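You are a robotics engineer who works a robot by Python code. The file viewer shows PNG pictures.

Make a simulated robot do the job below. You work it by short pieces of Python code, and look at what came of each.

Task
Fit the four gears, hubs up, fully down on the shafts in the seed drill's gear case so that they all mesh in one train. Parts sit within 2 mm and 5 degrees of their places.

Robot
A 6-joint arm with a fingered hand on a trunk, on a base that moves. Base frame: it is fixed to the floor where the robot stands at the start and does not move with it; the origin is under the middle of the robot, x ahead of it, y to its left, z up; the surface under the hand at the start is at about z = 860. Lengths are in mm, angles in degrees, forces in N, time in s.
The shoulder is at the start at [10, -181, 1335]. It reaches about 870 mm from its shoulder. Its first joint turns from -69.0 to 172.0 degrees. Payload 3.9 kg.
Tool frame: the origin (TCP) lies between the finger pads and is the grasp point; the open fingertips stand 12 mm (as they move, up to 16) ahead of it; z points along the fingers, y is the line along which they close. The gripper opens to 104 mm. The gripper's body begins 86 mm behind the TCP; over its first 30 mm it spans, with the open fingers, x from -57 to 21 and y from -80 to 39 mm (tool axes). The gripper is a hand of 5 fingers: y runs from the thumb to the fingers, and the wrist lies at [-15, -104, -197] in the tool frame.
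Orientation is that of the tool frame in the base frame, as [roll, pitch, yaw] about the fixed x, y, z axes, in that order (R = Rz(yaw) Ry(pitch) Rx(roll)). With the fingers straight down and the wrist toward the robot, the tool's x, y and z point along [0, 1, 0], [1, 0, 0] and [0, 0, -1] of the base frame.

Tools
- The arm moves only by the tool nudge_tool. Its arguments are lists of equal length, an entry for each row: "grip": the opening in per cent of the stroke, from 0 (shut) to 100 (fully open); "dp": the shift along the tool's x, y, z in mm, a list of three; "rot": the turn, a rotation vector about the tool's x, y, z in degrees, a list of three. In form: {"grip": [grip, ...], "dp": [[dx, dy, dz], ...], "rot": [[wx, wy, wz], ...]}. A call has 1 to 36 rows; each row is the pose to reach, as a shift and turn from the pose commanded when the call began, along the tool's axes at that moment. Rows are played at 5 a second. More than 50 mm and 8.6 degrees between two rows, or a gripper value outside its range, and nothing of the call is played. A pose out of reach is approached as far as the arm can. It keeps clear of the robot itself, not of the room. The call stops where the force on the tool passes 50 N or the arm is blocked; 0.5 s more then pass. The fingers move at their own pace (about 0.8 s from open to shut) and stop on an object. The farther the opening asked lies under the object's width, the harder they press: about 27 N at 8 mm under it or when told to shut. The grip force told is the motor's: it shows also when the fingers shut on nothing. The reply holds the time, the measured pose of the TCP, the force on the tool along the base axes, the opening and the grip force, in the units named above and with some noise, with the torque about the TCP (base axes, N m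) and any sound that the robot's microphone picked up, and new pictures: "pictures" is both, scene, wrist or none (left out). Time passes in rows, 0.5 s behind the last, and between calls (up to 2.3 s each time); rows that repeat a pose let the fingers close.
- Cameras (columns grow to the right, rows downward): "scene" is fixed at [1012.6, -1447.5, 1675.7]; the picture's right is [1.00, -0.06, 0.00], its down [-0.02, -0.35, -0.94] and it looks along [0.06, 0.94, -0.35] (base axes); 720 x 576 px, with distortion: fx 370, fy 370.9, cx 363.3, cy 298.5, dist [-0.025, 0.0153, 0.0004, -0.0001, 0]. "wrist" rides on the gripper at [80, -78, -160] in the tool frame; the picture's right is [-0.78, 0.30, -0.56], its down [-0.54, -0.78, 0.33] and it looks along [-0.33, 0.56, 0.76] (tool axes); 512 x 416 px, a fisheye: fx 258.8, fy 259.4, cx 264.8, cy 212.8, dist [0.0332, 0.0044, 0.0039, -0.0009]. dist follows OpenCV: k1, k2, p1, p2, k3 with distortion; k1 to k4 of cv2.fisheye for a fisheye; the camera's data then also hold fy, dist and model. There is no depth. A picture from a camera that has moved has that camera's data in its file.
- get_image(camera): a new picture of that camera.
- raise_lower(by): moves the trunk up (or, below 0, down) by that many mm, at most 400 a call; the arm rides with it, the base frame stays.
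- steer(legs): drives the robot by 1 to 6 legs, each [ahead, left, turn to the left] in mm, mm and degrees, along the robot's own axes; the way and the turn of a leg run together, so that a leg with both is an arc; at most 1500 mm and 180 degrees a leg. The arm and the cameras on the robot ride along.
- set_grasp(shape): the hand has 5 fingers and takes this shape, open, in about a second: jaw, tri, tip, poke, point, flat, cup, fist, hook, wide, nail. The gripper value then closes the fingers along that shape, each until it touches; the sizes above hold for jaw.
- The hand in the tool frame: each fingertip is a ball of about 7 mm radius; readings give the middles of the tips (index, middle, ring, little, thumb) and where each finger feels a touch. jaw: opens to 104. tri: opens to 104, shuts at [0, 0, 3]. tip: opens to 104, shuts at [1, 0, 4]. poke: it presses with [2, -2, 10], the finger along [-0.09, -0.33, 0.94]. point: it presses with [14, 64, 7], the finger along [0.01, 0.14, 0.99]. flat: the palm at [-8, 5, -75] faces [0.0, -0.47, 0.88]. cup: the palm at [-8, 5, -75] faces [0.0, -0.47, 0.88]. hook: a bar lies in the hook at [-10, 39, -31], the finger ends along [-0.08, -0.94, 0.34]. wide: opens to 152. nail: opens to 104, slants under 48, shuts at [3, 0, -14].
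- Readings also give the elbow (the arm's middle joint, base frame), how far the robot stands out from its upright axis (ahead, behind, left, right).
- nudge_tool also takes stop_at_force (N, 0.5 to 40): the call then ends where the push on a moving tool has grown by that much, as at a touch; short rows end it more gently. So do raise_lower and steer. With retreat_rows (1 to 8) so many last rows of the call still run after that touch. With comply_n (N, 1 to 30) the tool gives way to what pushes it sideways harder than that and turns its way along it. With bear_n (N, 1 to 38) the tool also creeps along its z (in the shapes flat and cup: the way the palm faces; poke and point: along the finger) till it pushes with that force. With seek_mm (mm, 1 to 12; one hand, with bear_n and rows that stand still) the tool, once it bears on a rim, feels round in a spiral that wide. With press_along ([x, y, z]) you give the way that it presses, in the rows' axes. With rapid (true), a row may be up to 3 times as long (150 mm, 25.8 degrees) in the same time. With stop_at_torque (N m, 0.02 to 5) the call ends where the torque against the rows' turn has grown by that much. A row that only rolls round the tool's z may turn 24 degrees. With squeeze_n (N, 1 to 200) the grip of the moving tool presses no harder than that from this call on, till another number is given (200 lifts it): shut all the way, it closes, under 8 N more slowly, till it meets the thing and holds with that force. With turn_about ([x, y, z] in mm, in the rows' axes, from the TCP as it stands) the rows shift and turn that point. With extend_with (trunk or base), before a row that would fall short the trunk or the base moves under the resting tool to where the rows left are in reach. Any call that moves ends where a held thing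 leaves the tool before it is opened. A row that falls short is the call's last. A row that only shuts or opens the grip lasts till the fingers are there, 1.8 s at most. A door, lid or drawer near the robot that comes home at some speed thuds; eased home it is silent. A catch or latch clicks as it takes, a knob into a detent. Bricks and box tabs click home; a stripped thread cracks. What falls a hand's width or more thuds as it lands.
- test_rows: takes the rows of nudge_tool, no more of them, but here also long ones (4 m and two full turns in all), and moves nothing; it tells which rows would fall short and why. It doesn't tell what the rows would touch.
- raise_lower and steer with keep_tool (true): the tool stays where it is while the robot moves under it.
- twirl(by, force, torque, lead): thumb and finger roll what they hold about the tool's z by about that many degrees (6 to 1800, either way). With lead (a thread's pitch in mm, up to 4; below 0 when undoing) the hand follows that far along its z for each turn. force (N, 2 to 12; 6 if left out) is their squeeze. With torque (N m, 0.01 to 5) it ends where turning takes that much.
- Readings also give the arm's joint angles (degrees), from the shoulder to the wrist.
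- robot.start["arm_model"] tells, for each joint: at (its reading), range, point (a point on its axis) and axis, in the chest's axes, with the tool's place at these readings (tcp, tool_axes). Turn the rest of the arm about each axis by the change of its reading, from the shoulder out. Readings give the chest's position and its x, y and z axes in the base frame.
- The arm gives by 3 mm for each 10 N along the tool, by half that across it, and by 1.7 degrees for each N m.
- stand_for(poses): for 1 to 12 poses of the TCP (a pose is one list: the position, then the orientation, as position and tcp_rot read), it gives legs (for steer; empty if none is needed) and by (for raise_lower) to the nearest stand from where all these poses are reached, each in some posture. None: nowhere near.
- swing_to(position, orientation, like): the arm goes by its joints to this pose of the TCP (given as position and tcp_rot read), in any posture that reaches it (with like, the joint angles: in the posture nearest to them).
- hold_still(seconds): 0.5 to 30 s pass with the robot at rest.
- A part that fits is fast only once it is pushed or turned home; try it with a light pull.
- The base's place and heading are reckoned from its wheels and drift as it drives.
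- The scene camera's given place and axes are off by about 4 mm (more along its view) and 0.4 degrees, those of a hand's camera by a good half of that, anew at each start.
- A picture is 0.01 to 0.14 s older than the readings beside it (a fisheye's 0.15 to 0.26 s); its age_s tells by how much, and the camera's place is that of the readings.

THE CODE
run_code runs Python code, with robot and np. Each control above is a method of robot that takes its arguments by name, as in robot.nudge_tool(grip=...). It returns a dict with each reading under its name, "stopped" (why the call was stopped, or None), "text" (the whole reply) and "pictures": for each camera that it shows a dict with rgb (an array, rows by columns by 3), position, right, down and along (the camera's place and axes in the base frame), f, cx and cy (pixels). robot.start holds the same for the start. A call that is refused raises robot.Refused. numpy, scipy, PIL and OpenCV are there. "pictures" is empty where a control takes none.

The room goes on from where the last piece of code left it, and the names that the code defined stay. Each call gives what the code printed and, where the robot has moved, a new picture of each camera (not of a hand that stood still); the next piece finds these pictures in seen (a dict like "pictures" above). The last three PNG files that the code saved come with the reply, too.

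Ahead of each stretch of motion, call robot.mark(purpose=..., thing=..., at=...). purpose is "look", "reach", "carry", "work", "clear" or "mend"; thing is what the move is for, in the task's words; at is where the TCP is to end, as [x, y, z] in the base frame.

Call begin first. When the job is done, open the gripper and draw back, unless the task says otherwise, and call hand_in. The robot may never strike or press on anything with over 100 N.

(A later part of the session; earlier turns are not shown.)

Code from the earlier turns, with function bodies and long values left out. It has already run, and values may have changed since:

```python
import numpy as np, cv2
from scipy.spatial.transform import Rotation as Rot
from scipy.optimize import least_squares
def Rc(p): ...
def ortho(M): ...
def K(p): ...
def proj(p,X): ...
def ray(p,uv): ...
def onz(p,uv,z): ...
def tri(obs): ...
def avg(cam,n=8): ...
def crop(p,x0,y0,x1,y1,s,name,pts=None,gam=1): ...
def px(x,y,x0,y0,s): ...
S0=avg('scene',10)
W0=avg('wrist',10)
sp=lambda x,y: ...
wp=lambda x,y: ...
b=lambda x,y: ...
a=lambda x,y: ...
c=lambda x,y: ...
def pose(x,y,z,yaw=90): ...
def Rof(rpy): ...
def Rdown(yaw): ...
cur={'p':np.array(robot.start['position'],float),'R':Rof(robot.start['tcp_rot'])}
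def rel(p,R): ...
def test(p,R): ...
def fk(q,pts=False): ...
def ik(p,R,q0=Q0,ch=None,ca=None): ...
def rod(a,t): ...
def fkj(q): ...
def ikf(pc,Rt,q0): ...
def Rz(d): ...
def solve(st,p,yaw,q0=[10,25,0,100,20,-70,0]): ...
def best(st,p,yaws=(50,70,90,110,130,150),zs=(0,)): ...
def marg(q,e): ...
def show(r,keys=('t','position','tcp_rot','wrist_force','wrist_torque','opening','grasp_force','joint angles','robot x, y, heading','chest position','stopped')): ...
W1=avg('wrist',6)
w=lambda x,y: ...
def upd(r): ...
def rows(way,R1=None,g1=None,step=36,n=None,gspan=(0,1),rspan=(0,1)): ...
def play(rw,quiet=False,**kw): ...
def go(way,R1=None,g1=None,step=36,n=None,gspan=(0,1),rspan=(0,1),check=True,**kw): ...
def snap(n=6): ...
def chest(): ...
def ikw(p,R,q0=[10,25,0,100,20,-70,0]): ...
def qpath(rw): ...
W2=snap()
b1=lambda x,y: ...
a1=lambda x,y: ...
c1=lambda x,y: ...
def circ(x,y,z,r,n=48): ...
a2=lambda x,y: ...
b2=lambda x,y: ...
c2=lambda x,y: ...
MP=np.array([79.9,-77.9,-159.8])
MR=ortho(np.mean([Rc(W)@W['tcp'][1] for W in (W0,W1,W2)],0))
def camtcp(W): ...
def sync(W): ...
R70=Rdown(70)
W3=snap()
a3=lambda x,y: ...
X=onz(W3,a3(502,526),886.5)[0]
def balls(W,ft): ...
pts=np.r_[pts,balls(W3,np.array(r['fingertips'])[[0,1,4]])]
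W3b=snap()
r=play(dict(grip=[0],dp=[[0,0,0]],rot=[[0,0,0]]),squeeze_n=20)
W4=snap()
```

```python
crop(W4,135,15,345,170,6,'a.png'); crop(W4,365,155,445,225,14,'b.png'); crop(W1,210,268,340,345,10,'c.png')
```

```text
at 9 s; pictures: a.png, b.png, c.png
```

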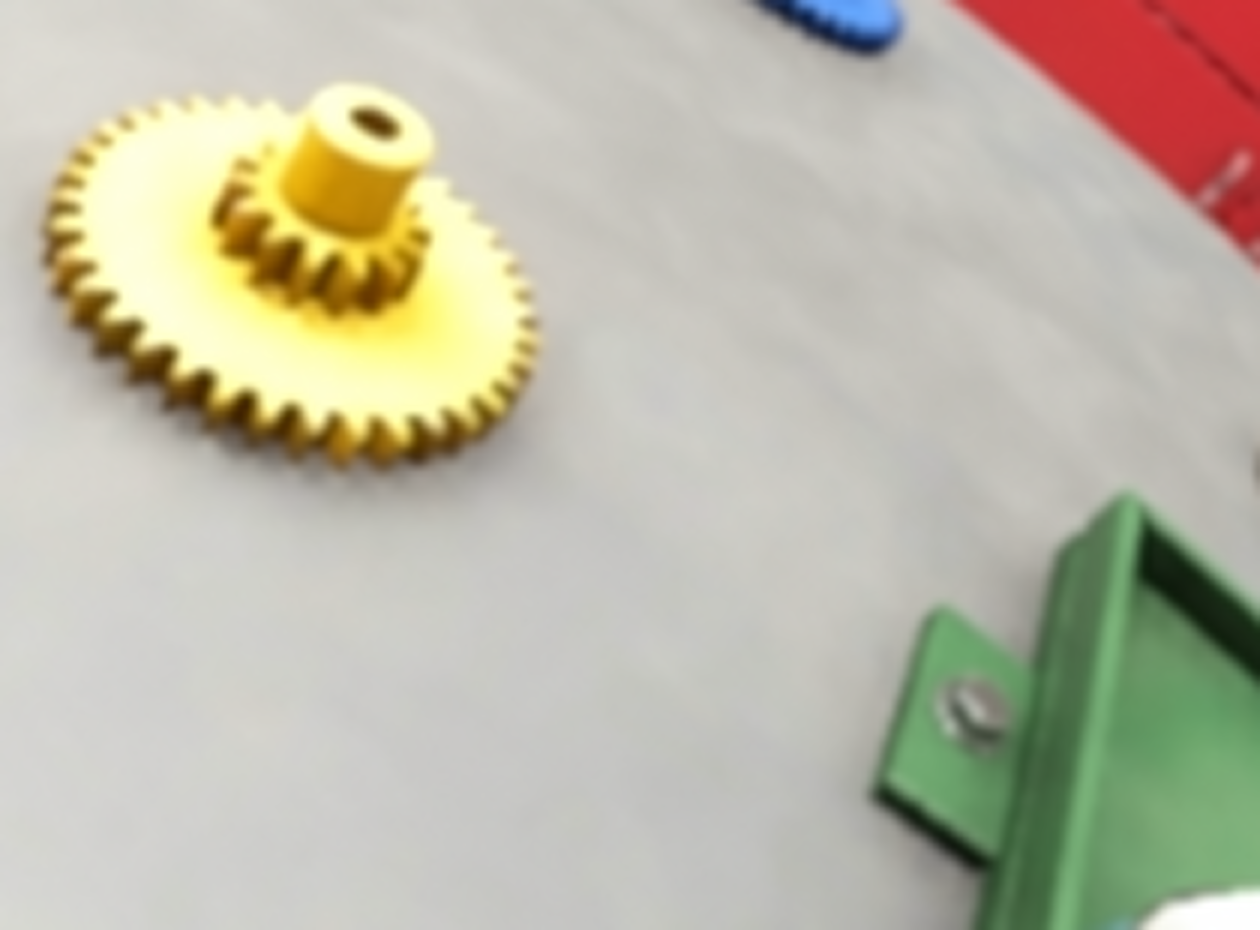

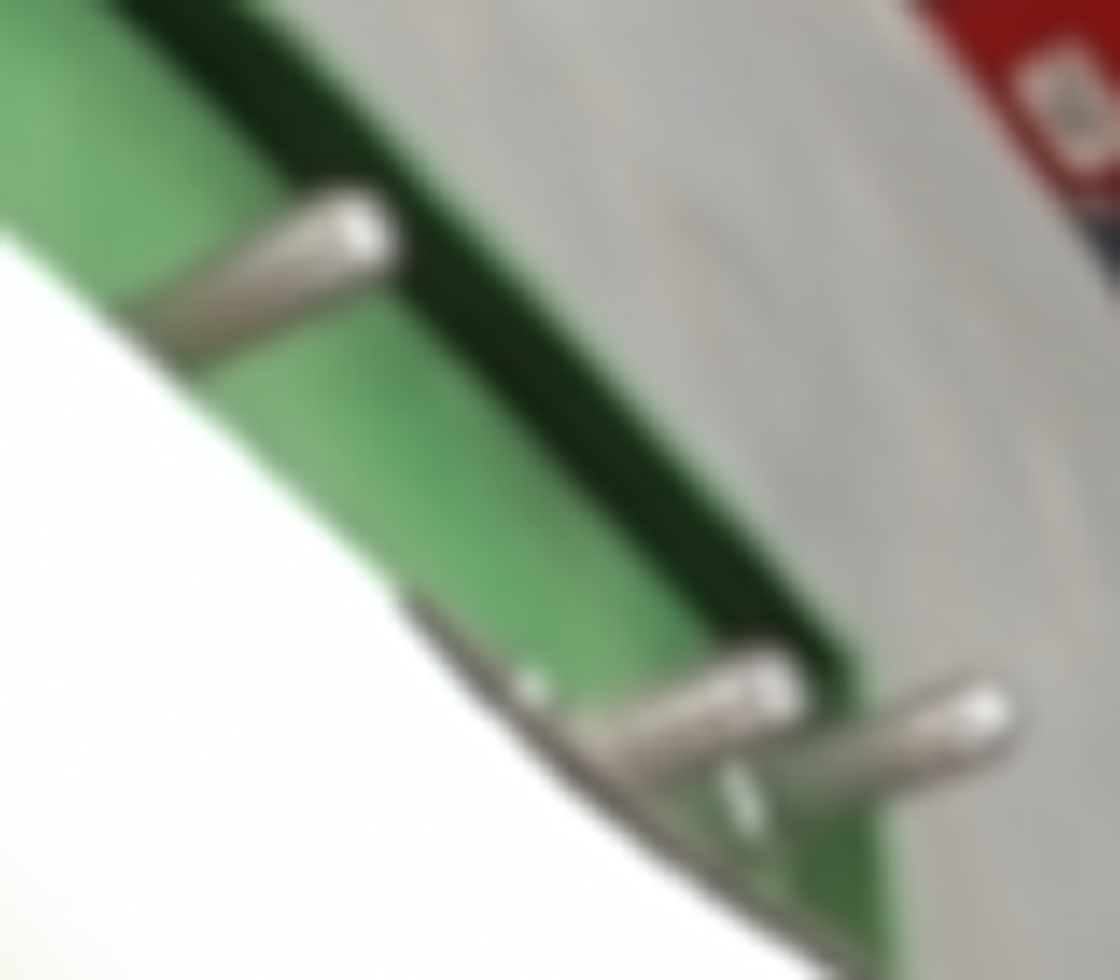

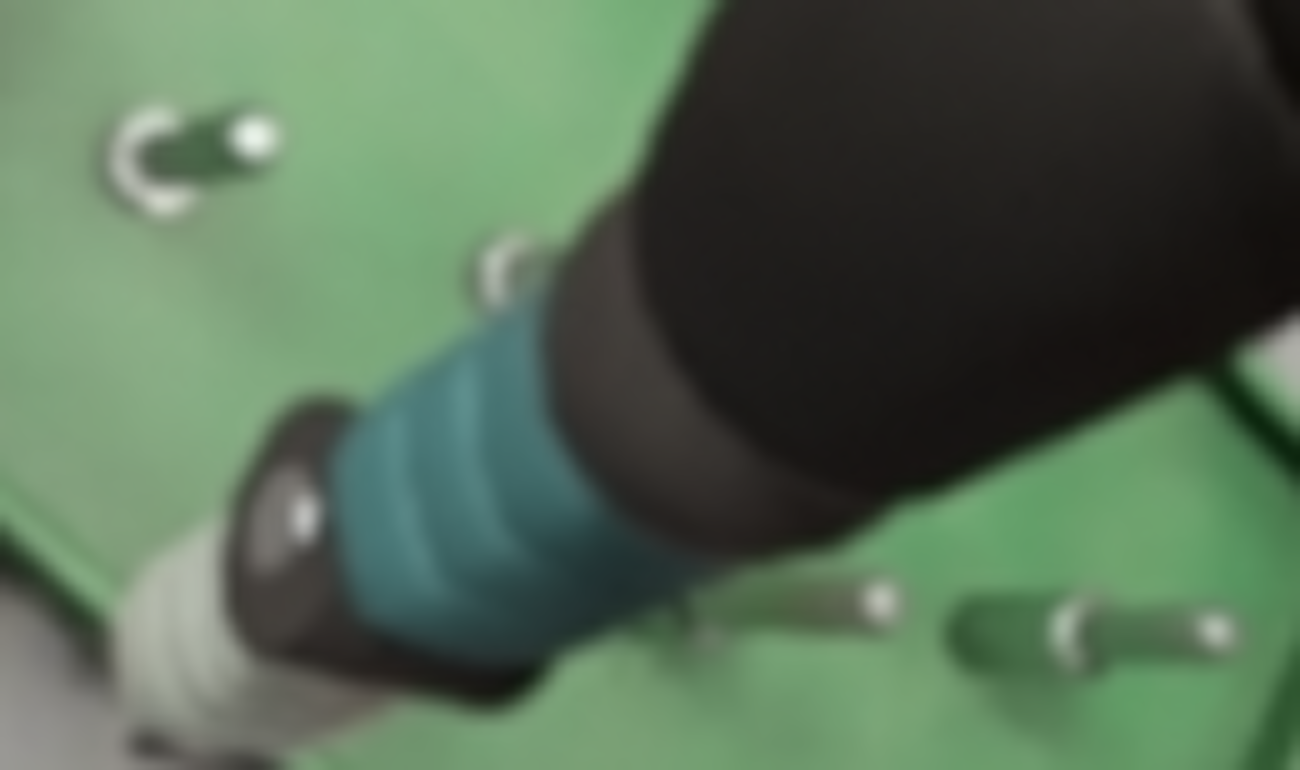

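```python
a4=lambda x,y:px(x,y,135,15,6); b4=lambda x,y:px(x,y,365,155,14); d1=lambda x,y:px(x,y,210,268,10); e3=lambda x,y:px(x,y,340,80,8)
VIEWS={'W0':(W0,0),'W1':(W1,1),'W2':(W2,1),'W3':(W3,1),'W4':(W4,1),'S':(S0,'S')}
OBS=[('W0','s2.t',c(88,316)),('W0','s2.c',c(117,411)),('W0','s3.t',c(83,483)),('W0','s3.c',c(121,567)),('W0','s4.t',c(343,587)),('W0','s4.c',c(353,647)),
('W0','c1',c(752,712)),('W0','c2',c(260,1163)),('W0','c3',c(226,53)),('W0','white',c(752,124)),
('W1','s1.t',d1(253,137)),('W1','s1.c',d1(162,161)),('W1','s2.c',d1(523,278)),('W1','s3.t',d1(880,602)),('W1','s4.t',d1(1215,631)),('W1','s4.c',d1(1087,633)),
('W1','c1',c1(1082,722)),('W1','c2',c1(868,1203)),('W1','c3',c1(484,76)),('W1','tA',c1(250,157)),('W1','tB',c1(106,310)),('W1','yel',a1(586,337)),('W1','blue',w(783,306)),('W1','red',b1(474,474)),
('W2','red',a2(635,473)),('W2','yel',b2(630,212)),('W2','blue',c2(205,74)),('W2','white',c2(755,667)),('W2','c3',c2(422,688)),('W2','tA',c2(235,814)),('W2','tB',c2(163,993)),
('W4','yel',a4(376,123)),('W4','c3',a4(1127,490)),('W4','tA',a4(938,603)),('W4','tB',a4(875,786)),('W4','s2.t',b4(363,232)),('W4','s3.t',b4(776,688)),('W4','s4.t',b4(987,710)),('W3','white',e3(266,183)),
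('S','s1.t',a(743,162)),('S','s2.t',a(709,224)),('S','s3.t',a(540,260)),('S','s4.t',a(520,377)),('S','white',b(410,603)),('S','blue',b(915,210)),('S','yel',b(227,98)),('S','red',a(524,72))]
INIT={'s1':(468,-32),'s2':(478,-100),'s3':(441,-145),'s4':(459,-215),'s1.t':905,'s2.t':917,'s3.t':929,'s4.t':929,'s1.c':875,'s2.c':875,'s3.c':887,'s4.c':899,
'c1':(512,-312,883),'c2':(343,-265,883),'c3':(592,-26,884),'white':(695,-185,886),'blue':(837,59,898),'yel':(554,163,898),'red':(350,72,886),'tA':(543,18,864),'tB':(488,34,864)}
REF=[1]; STC={0:(0,0),1:(0,427)}
def adj(W,st,m,dv=np.zeros(6),so=None):
    q=dict(W); Rw=ortho(Rc(W)).T
    d=m+dv
    pos=W['position']+Rw@d[:3]; Rw=Rw@Rot.from_rotvec(np.radians(d[3:])).as_matrix()
    if so is not None:
        c_=np.r_[STC[st],0]; Z=Rz(so[2]); pos=Z@(pos-c_)+c_+[so[0],so[1],0]; Rw=Z@Rw
    q['position']=pos; q['right'],q['down'],q['along']=Rw.T; return q
def BA(extra=None,verbose=True):
    names={}; x0=[]
    def add(n,v):
        v=np.atleast_1d(np.array(v,float)); names[n]=slice(len(x0),len(x0)+len(v)); x0.extend(v)
    add('m',np.zeros(6)); add('ms',np.zeros(6))
    for s_ in STC:
        if s_!=REF[0]: add(('st',s_),np.zeros(3))
    for v in VIEWS:
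        if v!='S': add(('v',v),np.zeros(6))
    for n,v in INIT.items(): add(n,v)
    def point(x,n): return np.r_[x[names[n[:2]]],x[names[n]]] if '.' in n else x[names[n]]
    def cams(x):
        o={}
        for v,(W,st) in VIEWS.items():
            o[v]=adj(W,st,x[names['ms']]) if st=='S' else adj(W,st,x[names['m']],x[names[('v',v)]],None if st==REF[0] else x[names[('st',st)]])
        return o
    byv={v:[o for o in OBS if o[0]==v] for v in VIEWS}
    def f(x,raw=False):
        C=cams(x); r_=[]; rr=[]
        for v,os in byv.items():
            if not os: continue
            e=proj(C[v],[point(x,o[1]) for o in os])-np.array([o[2] for o in os])
            sg=np.array([.6 if o[1][0] in 'ct' else .35 for o in os])[:,None]; r_.append((e/sg).ravel()); rr+=[(o[0],o[1],ee.round(1).tolist()) for o,ee in zip(os,e)]
        if raw: return rr
        r_.append(x[names['m']]/[1.5,1.5,1.5,.2,.2,.2]); r_.append(x[names['ms']]/[6,6,8,.4,.4,.4])
        for n in names:
            if n[0]=='st': r_.append(x[names[n]]/[8,8,.8])
            if n[0]=='v': r_.append(x[names[n]]/[.3,.3,.3,.05,.05,.05])
        r_.append((x[names['s1.c']]-x[names['s2.c']])/.2)
        r_.append(np.array([x[names['c1']][2]-x[names['c3']][2],x[names['c2']][2]-x[names['c3']][2],x[names['tA']][2]-x[names['tB']][2],x[names['yel']][2]-x[names['blue']][2],x[names['red']][2]-x[names['white']][2]])/.5)
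        if extra: r_.append(np.array(extra(lambda n:x[names[n]]),float).ravel())
        return np.concatenate(r_)
    s=least_squares(f,np.array(x0),loss='soft_l1'); x=s.x
    sd=np.sqrt(np.diag(np.linalg.pinv(s.jac.T@s.jac)))
    out={n:x[sl] for n,sl in names.items()}
    if verbose:
        for n,sl in names.items():
            if n[0]!='v': print(n,x[sl].round(2 if n in('m','ms') else 1),sd[sl].round(1))
        print([o for o in f(x,True) if max(map(abs,o[2]))>.6])
    return out,cams(x)
E,C=BA()
for i,j in ('12','23','34'): print(i,j,np.linalg.norm(E['s'+i]-E['s'+j]).round(1))
def fakecam(p,R):
    q=dict(W4); q['position']=np.array(p)+R@MP; q['right'],q['down'],q['along']=MR@R.T; return q
for p in [(420,-20,945),(425,-35,945),(430,-45,945),(440,-45,945),(469,-32,945),(469,-32,975)]:
    print(p,proj(fakecam(p,R70),[np.r_[E['s1'],E['s1.t']],np.r_[E['s1'],E['s1.c']]]).round().tolist())
```

```text
m [-1.41  1.65 -1.85 -0.12  0.01 -0.06] [2.1 2.  2.5 0.2 0.1 0.2]
ms [ 5.02 -1.11 -0.75 -0.38 -0.04 -0.34] [6.5 5.3 6.3 0.2 0.2 0.2]
('st', 0) [ 1.5  1.7 -0.1] [1.8 2.6 0.2]
s1 [466.3 -36.4] [2.  2.2]
s2 [ 476.8 -100.8] [2.1 2.4]
s3 [ 438.6 -144.4] [2.1 2.5]
s4 [ 456.5 -215.2] [2.3 2.6]
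s1.t [904.8] [3.2]
s2.t [917.8] [2.9]
s3.t [929.8] [2.9]
s4.t [929.3] [2.9]
s1.c [874.9] [3.1]
s2.c [874.9] [3.1]
s3.c [887.6] [3.2]
s4.c [898.6] [3.2]
c1 [ 509.1 -311.6  883.9] [2.6 2.9 3.1]
c2 [ 339.7 -264.5  883.9] [2.5 2.8 3.1]
c3 [591.1 -25.6 883.9] [2.1 2.3 3.1]
white [ 692.6 -184.4  885.9] [2.3 2.7 3.1]
blue [832.5  59.5 898. ] [2.6 2.5 3.2]
yel [551.2 163.3 898.1] [1.9 2.  3.1]
red [347.1  72.2 885.9] [1.9 2.1 3.1]
tA [541.4  18.5 863.4] [2.4 2.4 3.3]
tB [483.9  35.4 863.2] [2.2 2.3 3.3]
[('W0', 's4.c', [0.1, -0.7])]
1 2 65.3
2 3 57.9
3 4 73.0
(420, -20, 945) [[252.0, 224.0], [237.0, 232.0]]
(425, -35, 945) [[238.0, 225.0], [224.0, 234.0]]
(430, -45, 945) [[228.0, 228.0], [215.0, 237.0]]
(440, -45, 945) [[227.0, 238.0], [214.0, 246.0]]
(469, -32, 945) [[239.0, 273.0], [224.0, 277.0]]
(469, -32, 975) [[224.0, 277.0], [212.0, 280.0]]
at 9 s; pictures: none, as the robot has not moved
```

```python
robot.mark(purpose='carry',thing='red gear',at=[432,-36,940])
p0=cur['p'].copy()
r=go([p0+[0,0,22],(385,22,935),(432,-36,940)],R70,0,step=32); print(r['fingertips'],r.get('touch'))
W5=snap(); sync(W5); crop(W5,190,170,320,310,8,'a.png')
```

```text
t: 11.6 | position: [431.9, -35.3, 940.1] | tcp_rot: [179.8, 0.0, 70.1] | wrist_force: [-0.5, -0.3, 0.2] | wrist_torque: [-0.01, -0.01, 0.02] | opening: 11.6 | grasp_force: 20.1 | joint angles: [-6.7, 48.1, 0.0, 107.4, 26.2, -64.2, 37.2] | robot x, y, heading: [-3.1, 426.9, 0.2] | chest position: [-29.1, 422.3, 1333.8] | stopped: None
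[[9.4, 12.5, 3.8], [-9.8, 12.2, 3.5], [-25.8, -5.2, -64.7], [-36.6, -5.8, -70.3], [-0.5, -14.9, 2.8]] [[6.9, 8.3, 4.1], [-8.3, 7.7, 3.8], None, None, [0.1, -10.0, 4.0]]
cam tcp [430.9 -34.5 940.7] [179.94  -0.13  70.04]
at 12 s; pictures: scene, wrist, a.png
```

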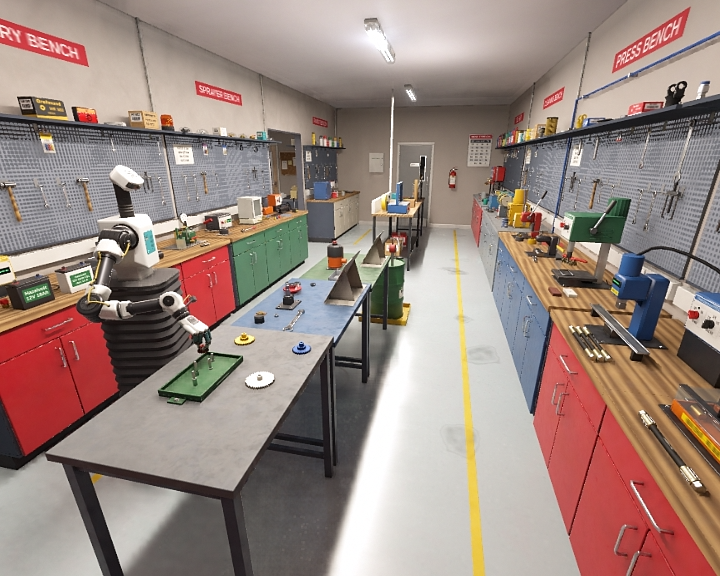

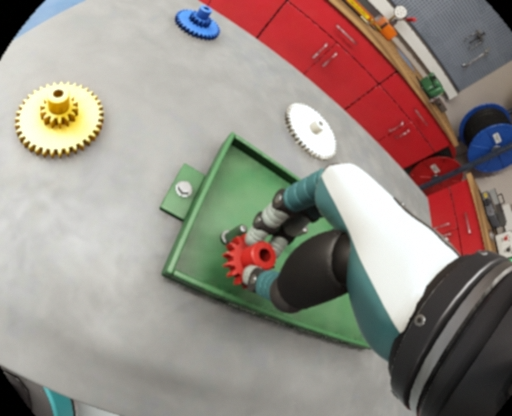

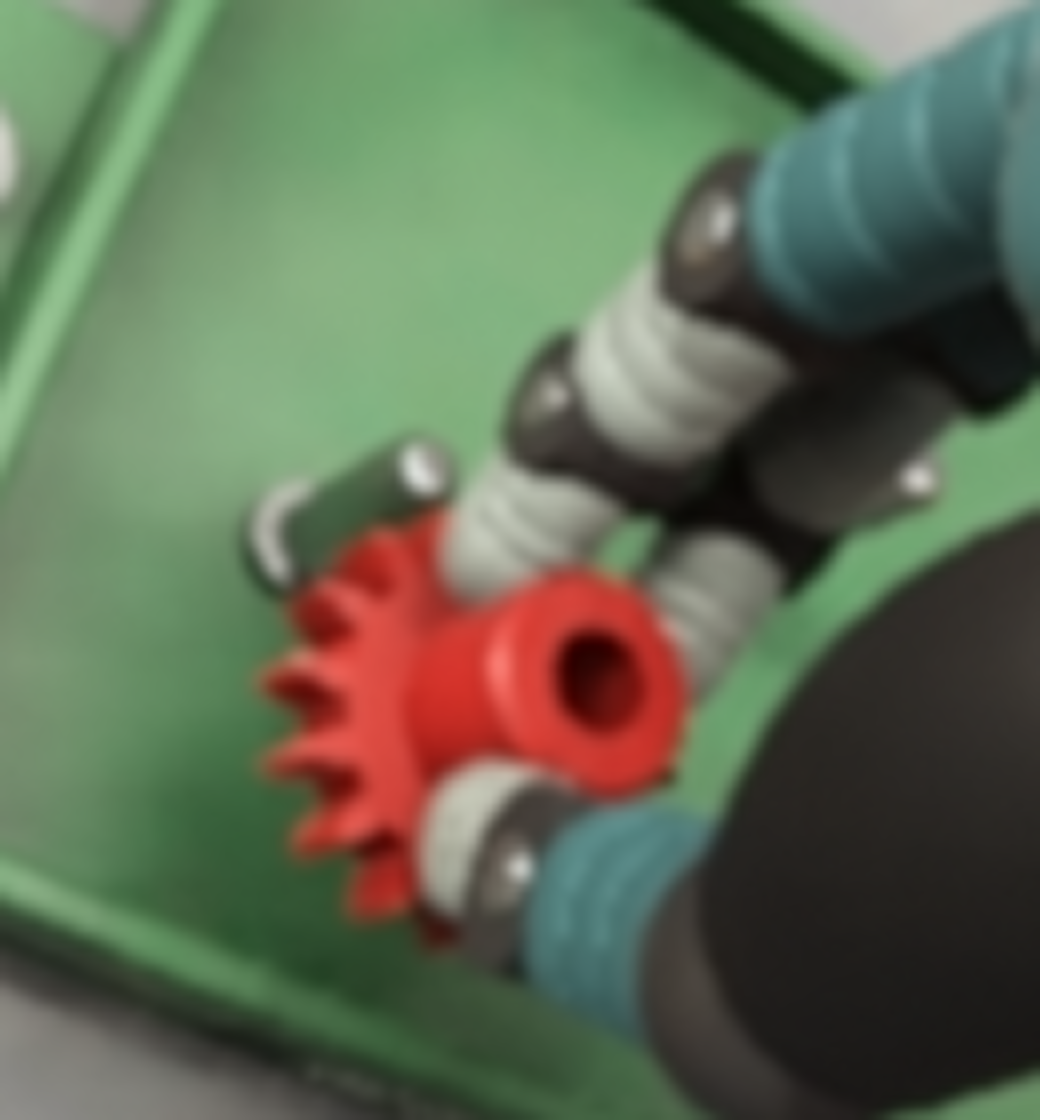

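```python
crop(W5,210,215,290,295,14,'a.png',gam=.8); crop(W4,210,215,290,295,14,'b.png',gam=.8); crop(W5,10,0,345,290,4,'c.png')
```

```text
at 12 s; pictures: a.png, b.png, c.png
```

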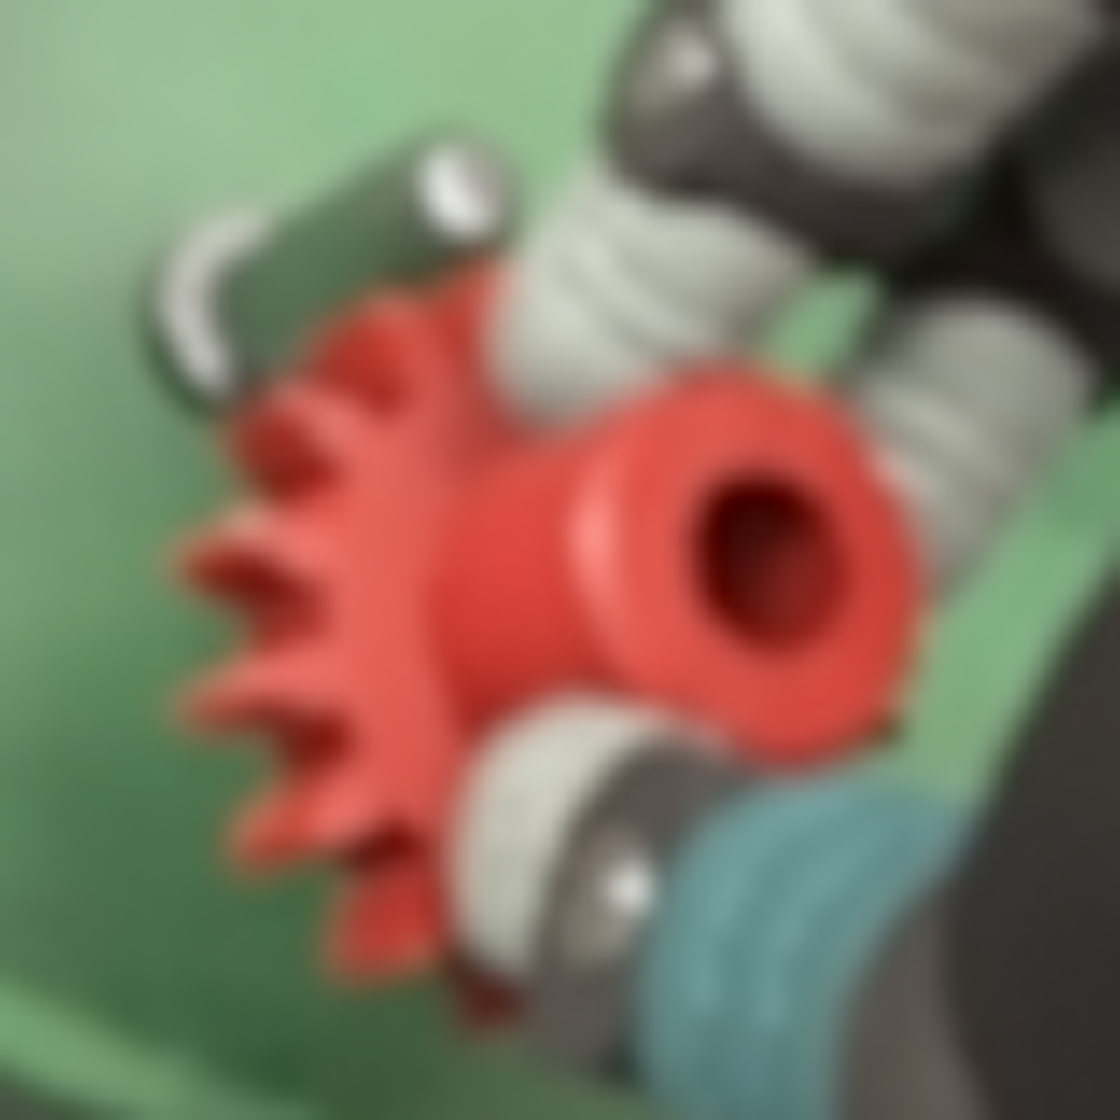

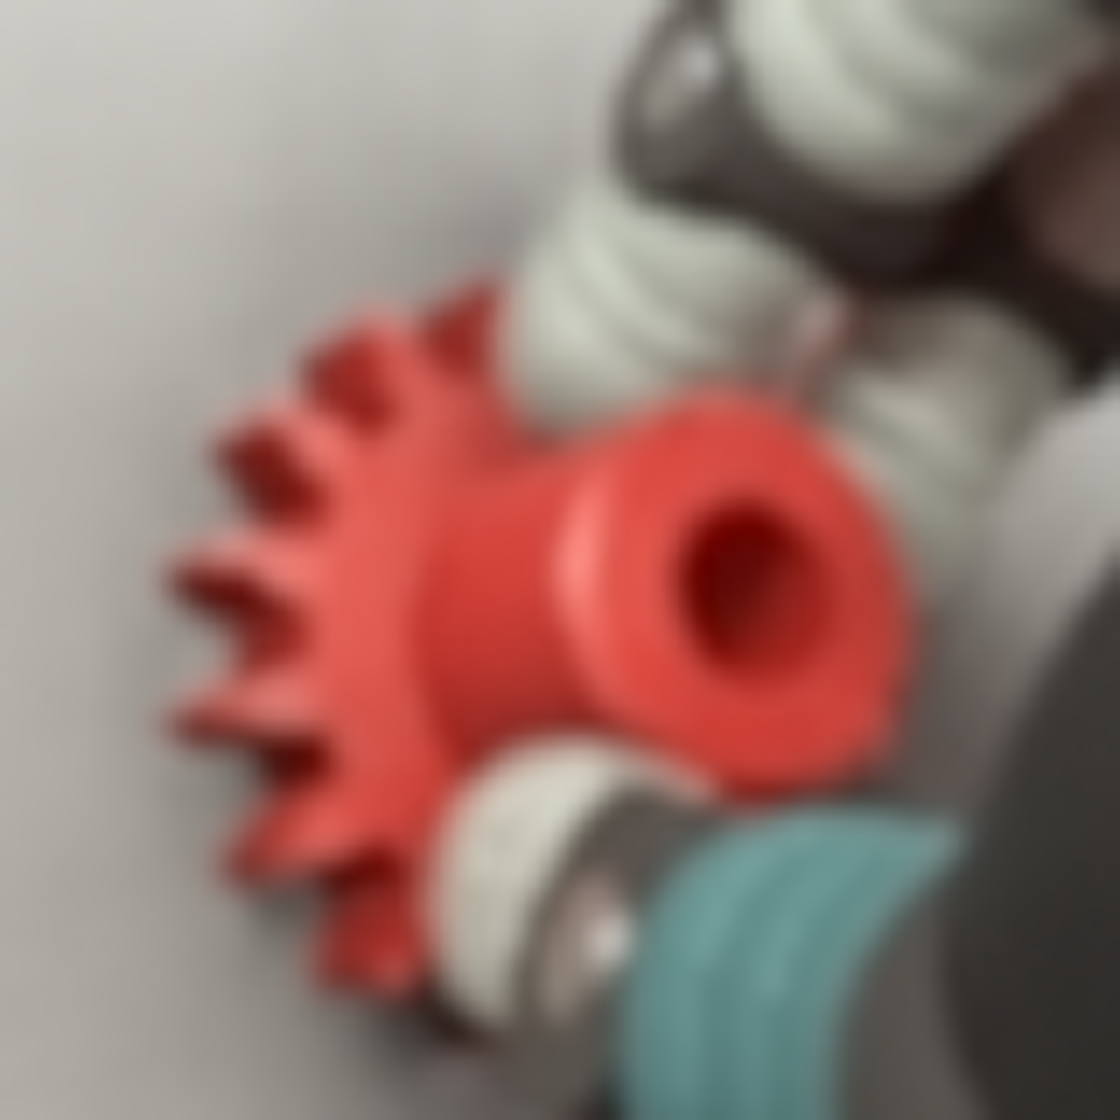

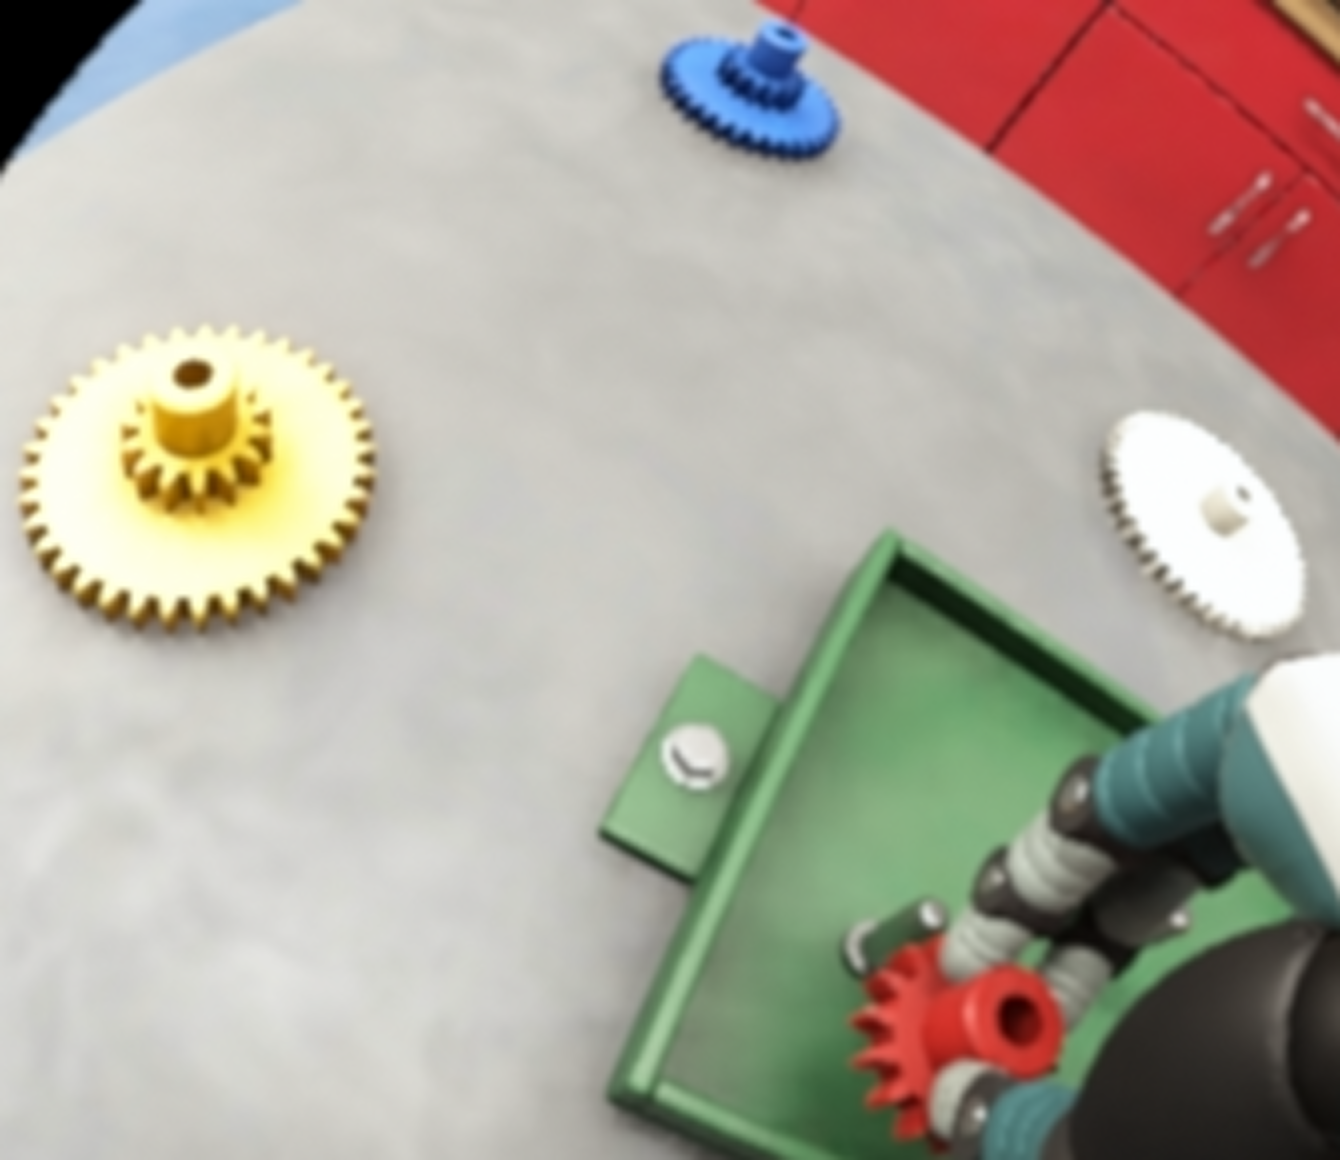

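```python
a5=lambda x,y:px(x,y,210,215,14); c5=lambda x,y:px(x,y,10,0,4); z5=lambda x,y:px(x,y,190,170,8)
VIEWS['W5']=(W5,1)
OBS+=[('W5','s1.t',a5(467,187)),('W5','s1.c',a5(252,303)),('W5','s2.t',z5(918,479)),('W5','yel',c5(193,374)),('W5','blue',c5(785,35)),('W5','white',c5(1243,493)),('W5','c3',c5(891,528)),('W5','tA',c5(701,652)),('W5','tB',c5(598,829))]
INIT['redh']=(352,69,886); OBS+=[('W4','redh',a5(755,590))]
p4,R4=camtcp(W4)
def ex(g):
    v=R4.T@(g('redh')-p4)
    return [(v[0]-0)/1.,(v[1]-1)/1.,(g('redh')[2]-g('red')[2])/.3]
E,C=BA(ex)
for i,j in ('12','23','34'): print(i,j,np.linalg.norm(E['s'+i]-E['s'+j]).round(1))
hz=E['red'][2]; top4=R4.T@(E['redh']-p4); print('top in tool W4',top4)
bot4=E['redh']-[0,0,26]; uv=proj(C['W4'],bot4)[0]+[.55,-1.05]; b5=R4.T@(onz(C['W4'],uv,bot4[2])[0]-p4); print('bottom in tool now',b5)
print('top now',R4.T@(onz(C['W4'],a5(772,562),hz)[0]-p4))
```

```text
m [-1.02  0.88 -1.04 -0.12  0.07 -0.06] [1.4 1.1 1.7 0.1 0.1 0.1]
ms [ 4.96 -1.5  -0.1  -0.41 -0.03 -0.29] [6.4 5.4 5.9 0.2 0.2 0.2]
('st', 0) [ 0.8  2.  -0.1] [1.6 2.5 0.2]
s1 [466.9 -36.8] [1.1 1.2]
s2 [ 477.2 -101.4] [1.2 1.3]
s3 [ 439.3 -144.9] [1.2 1.4]
s4 [ 457.1 -215.5] [1.3 1.5]
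s1.t [905.9] [2.4]
s2.t [918.1] [2.2]
s3.t [930.3] [2.2]
s4.t [929.9] [2.2]
s1.c [875.5] [2.4]
s2.c [875.5] [2.4]
s3.c [888.1] [2.5]
s4.c [899.3] [2.6]
c1 [ 509.5 -311.7  884.7] [1.8 1.8 2.4]
c2 [ 340.5 -264.7  884.7] [1.5 1.7 2.3]
c3 [591.7 -26.5 884.7] [1.5 1.4 2.3]
white [ 693.3 -184.5  886.3] [1.6 1.7 2.3]
blue [832.9  58.  898.3] [2.1 1.7 2.3]
yel [552.  162.5 898.4] [1.2 1.3 2.3]
red [348.1  71.5 886.3] [1.1 1.  2.3]
tA [543.2  16.9 863. ] [1.5 1.4 2.4]
tB [485.2  34.2 863. ] [1.3 1.2 2.4]
redh [350.6  69.6 886.2] [0.9 0.9 2.3]
[('W0', 's4.c', [0.1, -0.7]), ('W1', 'tA', [0.9, 0.1]), ('W4', 'yel', [-0.7, -0.6]), ('W5', 's2.t', [-0.0, -1.5])]
1 2 65.4
2 3 57.6
3 4 72.8
top in tool W4 [ 0.11534687  0.53670182 -3.51695697]
bottom in tool now [ 0.0371185   1.64587597 22.48155985]
top now [-0.26644991  2.44793641 -3.54402706]
at 12 s; pictures: none, as the robot has not moved
```

```python
off=np.array([-.1,1.8,22.5])
T=np.r_[E['s1'],875.5]-R70@off
robot.mark(purpose='carry',thing='red gear',at=T.tolist())
r=go([(T[0]-6,T[1],938),(T[0],T[1],933)],R70,0,step=16)
W6=snap(2); sync(W6); print('err',(cur['p']-T).round(2))
r=go([(T[0],T[1],929),(T[0],T[1],T[2]-2.5)],R70,0,n=8,stop_at_force=7)
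print(r['text']); W7=snap(); sync(W7); crop(W7,200,200,310,310,10,'a.png',gam=.8)
```

```text
t: 12.6 | position: [465.8, -36.1, 932.3] | tcp_rot: [-180.0, 0.0, 70.2] | wrist_force: [0.2, 0.2, 0.1] | wrist_torque: [-0.01, 0.0, 0.0] | opening: 11.2 | grasp_force: 20.4 | joint angles: [3.5, 39.7, 0.0, 99.3, 23.4, -67.3, 28.1] | robot x, y, heading: [-3.0, 426.9, 0.2] | chest position: [-29.3, 420.8, 1333.1] | stopped: None
cam tcp [466.2 -35.5 931. ] [-179.87   -0.06   70.02]
err [ 0.98  0.58 33.04]
t: 14.6 | position: [464.7, -37.4, 900.3] | tcp_rot: [179.6, 0.0, 70.1] | wrist_force: [-1.0, -0.5, 5.3] | wrist_torque: [0.04, -0.09, 0.01] | opening: 10.7 | grasp_force: 19.8 | joint angles: [3.1, 36.5, 0.0, 94.8, 21.0, -62.7, 26.0] | robot x, y, heading: [-3.1, 426.8, 0.2] | chest position: [-31.4, 421.2, 1334.1] | stopped: None
t: 14.6
position: [464.7, -37.4, 900.3]
tcp_rot: [179.6, 0.0, 70.1]
wrist_force: [-1.0, -0.5, 5.3]
wrist_torque: [0.04, -0.09, 0.01]
opening: 10.7
grasp_force: 19.8
shape: tri
fingertips: [[9.1, 11.3, 4.5], [-9.8, 12.2, 3.5], [-24.9, -4.3, -65.1], [-36.6, -5.8, -70.3], [-1.1, -15.0, 3.1]]
touch: [[6.3, 8.6, 4.4], [-7.0, 9.2, 3.5], -, -, [-1.4, -10.5, 2.9]]
joint angles: [3.1, 36.5, 0.0, 94.8, 21.0, -62.7, 26.0]
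elbow: [54.7, 48.3, 1070.6]
joints allow a turn about the tool's z of: [140.0, -100.0]
trunk travel left (down, up): [-437.0, 20.0]
robot x, y, heading: [-3.1, 426.8, 0.2]
stands out: [511.0, 284.0, 284.0, 532.0]
chest position: [-31.4, 421.2, 1334.1]
chest axes: [[1.0, 0.0048, -0.0013], [-0.0048, 1.0, 0.0032], [0.0013, -0.0032, 1.0]]
cam tcp [465.6 -37.1 899.6] [179.85  -0.02  70.06]
at 15 s; pictures: scene, wrist, a.png
```

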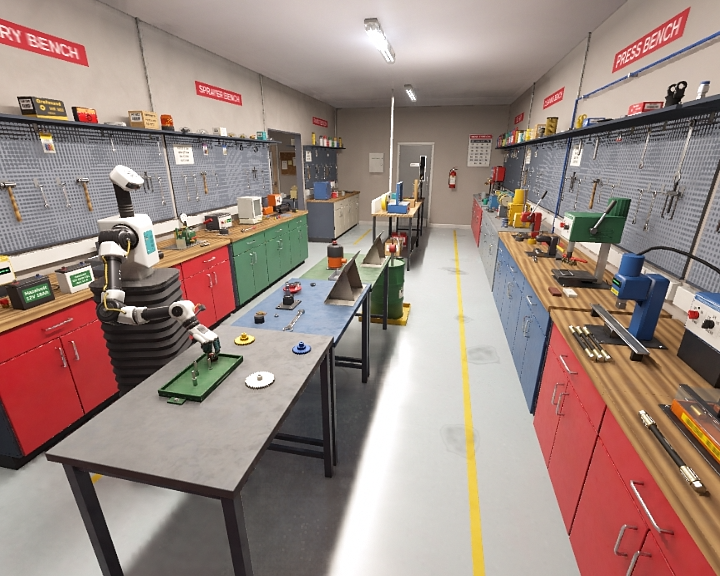

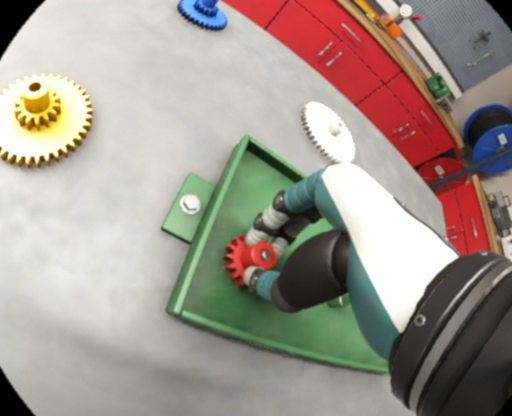

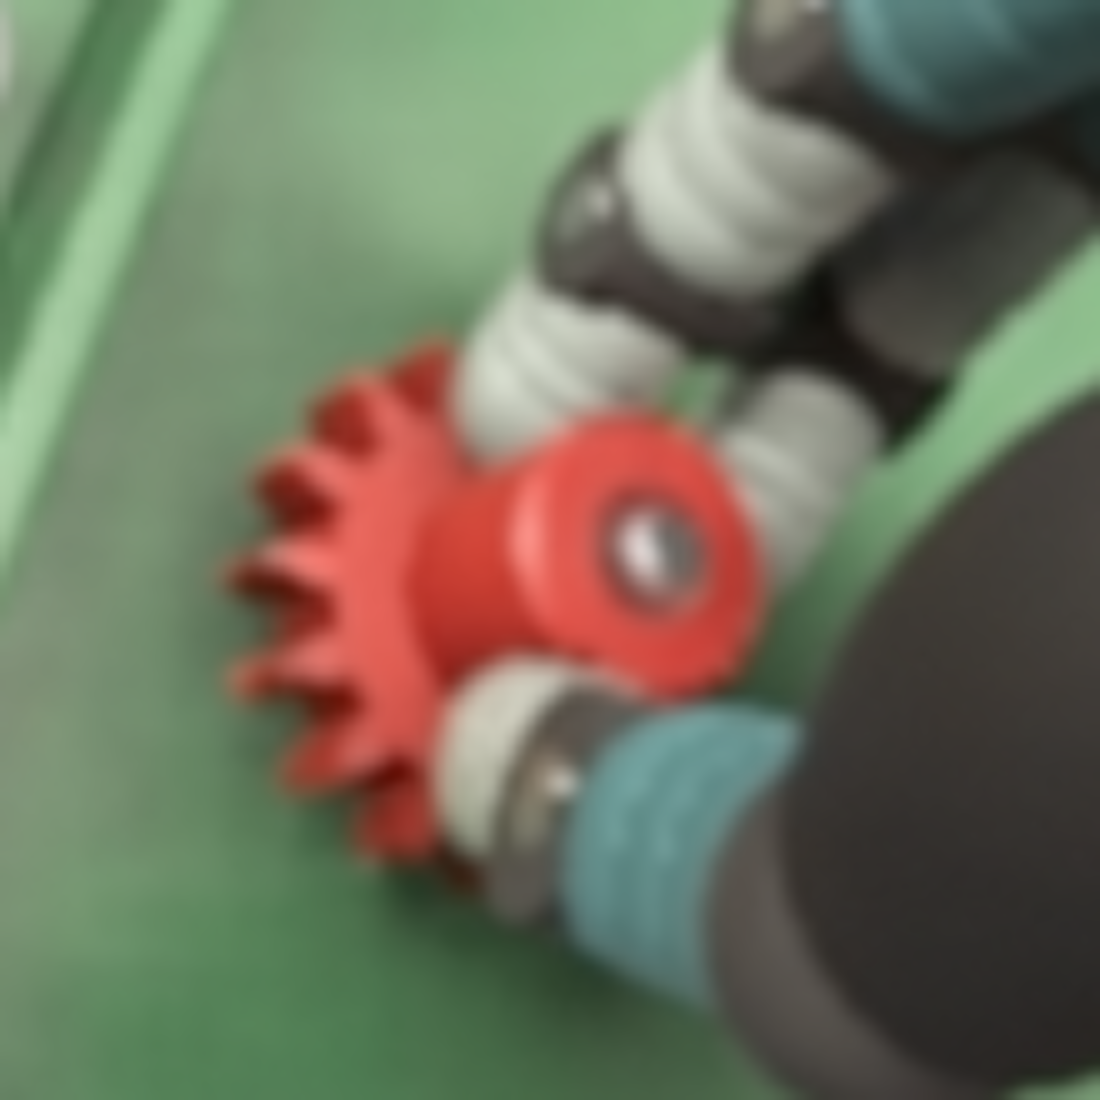

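```python
robot.mark(purpose='clear',thing='red gear',at=(cur['p']+[0,0,35]).tolist())
r=play(dict(grip=[48],dp=[[0,0,-1]],rot=[[0,0,0]])); print(r['fingertips'])
R95=Rdown(97); YG=np.r_[E['yel'][:2],894.8]-R95[:,1]*1.0
print(ikw(YG,R95))
p0=cur['p'].copy()
robot.mark(purpose='reach',thing='yellow gear',at=YG.tolist())
r=go([p0+[0,0,28],p0+[20,45,50],YG+[-10,-25,45],YG+[0,0,22],YG],R95,48,step=38,rspan=(.12,.85)); print(r['fingertips'])
W8=snap(); sync(W8); print(cur['p']-YG); crop(W8,160,170,320,340,7,'a.png',gam=1.2)
```

```text
t: 16.9 | position: [464.0, -38.0, 899.1] | tcp_rot: [179.8, 0.0, 70.1] | wrist_force: [0.3, -0.1, 0.7] | wrist_torque: [0.01, -0.02, 0.03] | opening: 50.9 | grasp_force: 0.2 | joint angles: [2.9, 36.5, 0.0, 94.7, 21.1, -62.6, 26.0] | robot x, y, heading: [-3.1, 426.9, 0.2] | chest position: [-29.7, 421.6, 1334.2] | stopped: None
[[9.6, 31.7, 4.2], [-8.6, 32.9, 3.9], [-25.0, -6.7, -55.4], [-36.8, -8.1, -62.7], [0.2, -32.4, 3.3]]
(array([ 19.6878086 ,   7.89128214,   0.        ,  87.35725231,  12.31990887, -70.2392601 ,  -7.20527627]), np.float64(0.0145709723207797))
t: 19.8 | position: [550.3, 162.5, 895.5] | tcp_rot: [-179.9, 0.1, 96.6] | wrist_force: [0.4, 0.5, -0.7] | wrist_torque: [0.02, -0.02, 0.01] | opening: 50.3 | grasp_force: 0.1 | joint angles: [19.5, 7.5, 0.0, 88.2, 11.4, -70.9, -6.7] | robot x, y, heading: [-3.1, 426.9, 0.2] | chest position: [-28.5, 423.3, 1334.3] | stopped: None
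[[9.6, 31.7, 4.2], [-8.6, 32.9, 3.9], [-25.0, -6.7, -55.4], [-36.8, -8.1, -62.7], [0.2, -32.4, 3.3]]
cam tcp [550.5 161.9 893.9] [-179.87    0.04   96.52]
[-0.43113578 -0.50171962 -0.91333095]
at 20 s; pictures: scene, wrist, a.png
```

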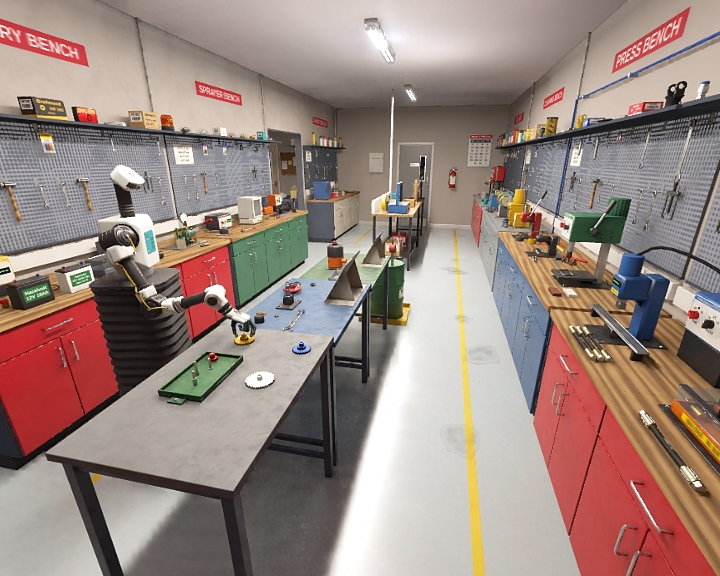

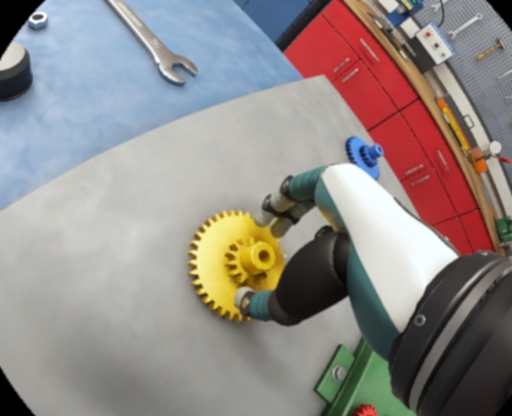

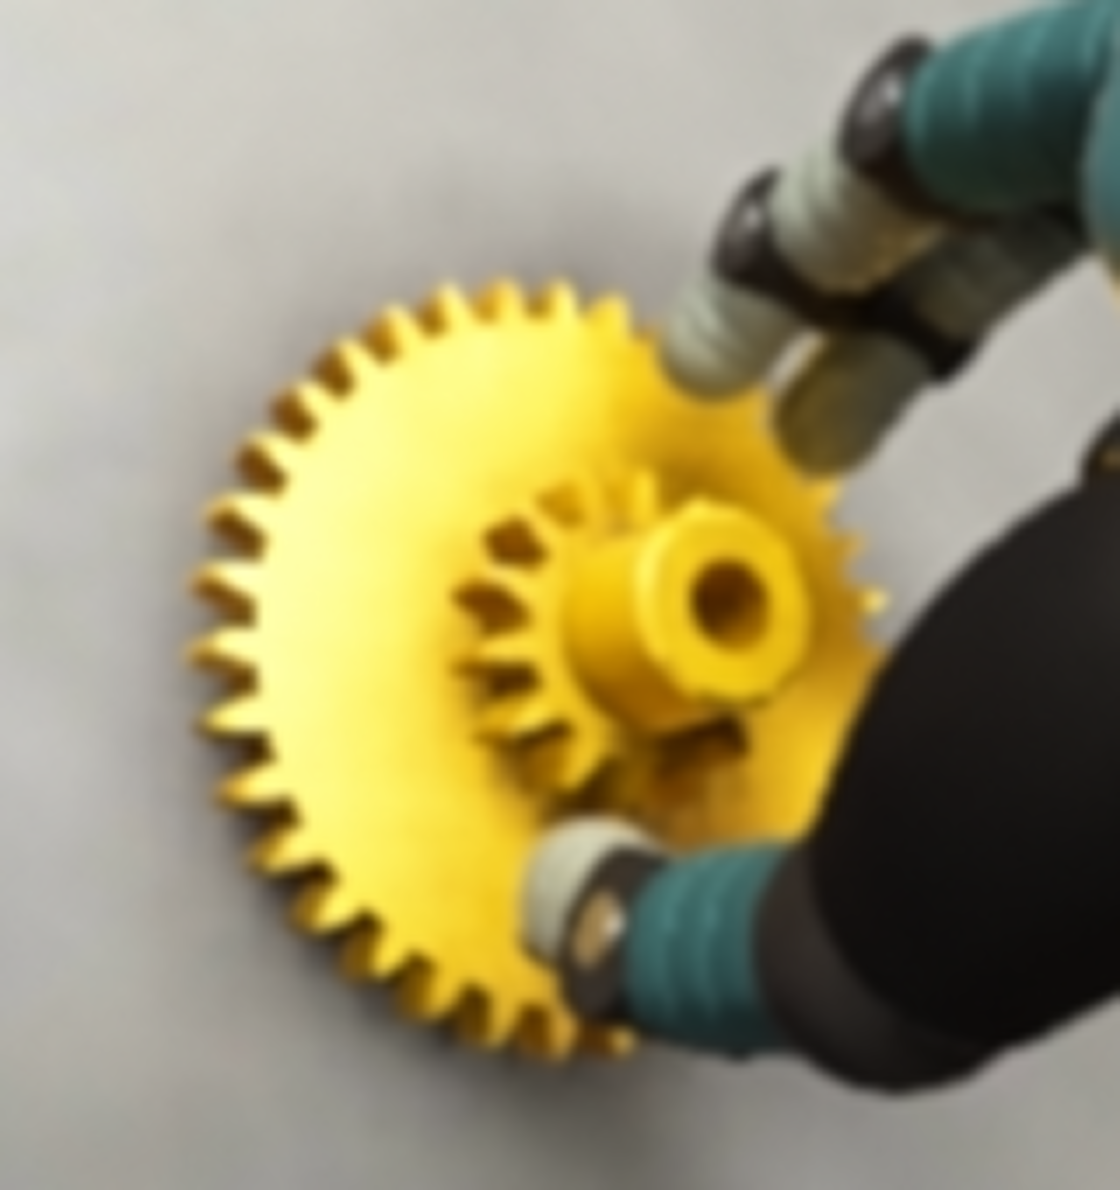

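```python
robot.mark(purpose='reach',thing='yellow gear',at=cur['p'].tolist())
r=play(dict(grip=[0],dp=[[0,0,0]],rot=[[0,0,0]]),squeeze_n=20); print(r['fingertips'],r.get('touch'))
W9=snap(); sync(W9)
assert r['grasp_force']>10 and r['opening']>6
R80=Rdown(80); H=np.r_[E['s2'],964]-R80@[0,1.8,0]
robot.mark(purpose='carry',thing='yellow gear',at=H.tolist())
p0=cur['p'].copy()
r=go([p0+[0,0,20],p0+[-12,-45,62],H+[6,35,3],H],R80,0,step=36,rspan=(.1,.9)); print(r['fingertips'],r.get('touch'))
W10=snap(10); sync(W10); print(cur['p']-H)
crop(W9,175,195,305,330,8,'a.png',gam=1.2); crop(W10,130,195,305,345,7,'b.png',gam=1.2)
```

```text
t: 22.0 | position: [550.2, 162.3, 895.5] | tcp_rot: [-179.9, 0.1, 96.6] | wrist_force: [-0.2, 0.4, -0.1] | wrist_torque: [-0.03, -0.05, -0.01] | opening: 10.4 | grasp_force: 19.8 | joint angles: [19.5, 7.5, 0.0, 88.2, 11.4, -70.8, -6.7] | robot x, y, heading: [-3.1, 426.9, 0.2] | chest position: [-28.6, 423.2, 1334.3] | stopped: None
[[9.1, 11.1, 4.2], [-8.5, 10.8, 4.0], [-24.6, -6.8, -61.1], [-36.4, -7.4, -66.6], [-0.4, -18.0, 3.4]] [[6.4, 8.0, 4.7], [-5.9, 8.2, 6.0], None, None, [-1.1, -12.2, 3.3]]
cam tcp [550.5 161.8 893.8] [-179.91    0.05   96.52]
t: 25.0 | position: [475.5, -101.6, 967.0] | tcp_rot: [179.9, 0.1, 80.5] | wrist_force: [0.7, 0.1, 0.3] | wrist_torque: [0.0, 0.02, -0.01] | opening: 10.2 | grasp_force: 20.3 | joint angles: [7.4, 52.1, 0.0, 90.8, 44.8, -61.4, 11.9] | robot x, y, heading: [-3.1, 426.9, 0.2] | chest position: [-29.8, 420.7, 1333.9] | stopped: None
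[[9.1, 11.1, 4.2], [-8.5, 10.8, 4.0], [-25.5, -4.8, -65.8], [-37.4, -5.4, -70.3], [-0.7, -15.8, 2.9]] [[6.0, 7.9, 3.9], [-6.8, 8.7, 5.2], None, None, [-1.4, -12.2, 3.3]]
cam tcp [ 476.8 -102.1  966.8] [-179.99    0.03   80.51]
[ 1.4183417  -1.02169087  2.82146633]
at 25 s; pictures: scene, wrist, a.png, b.png
```

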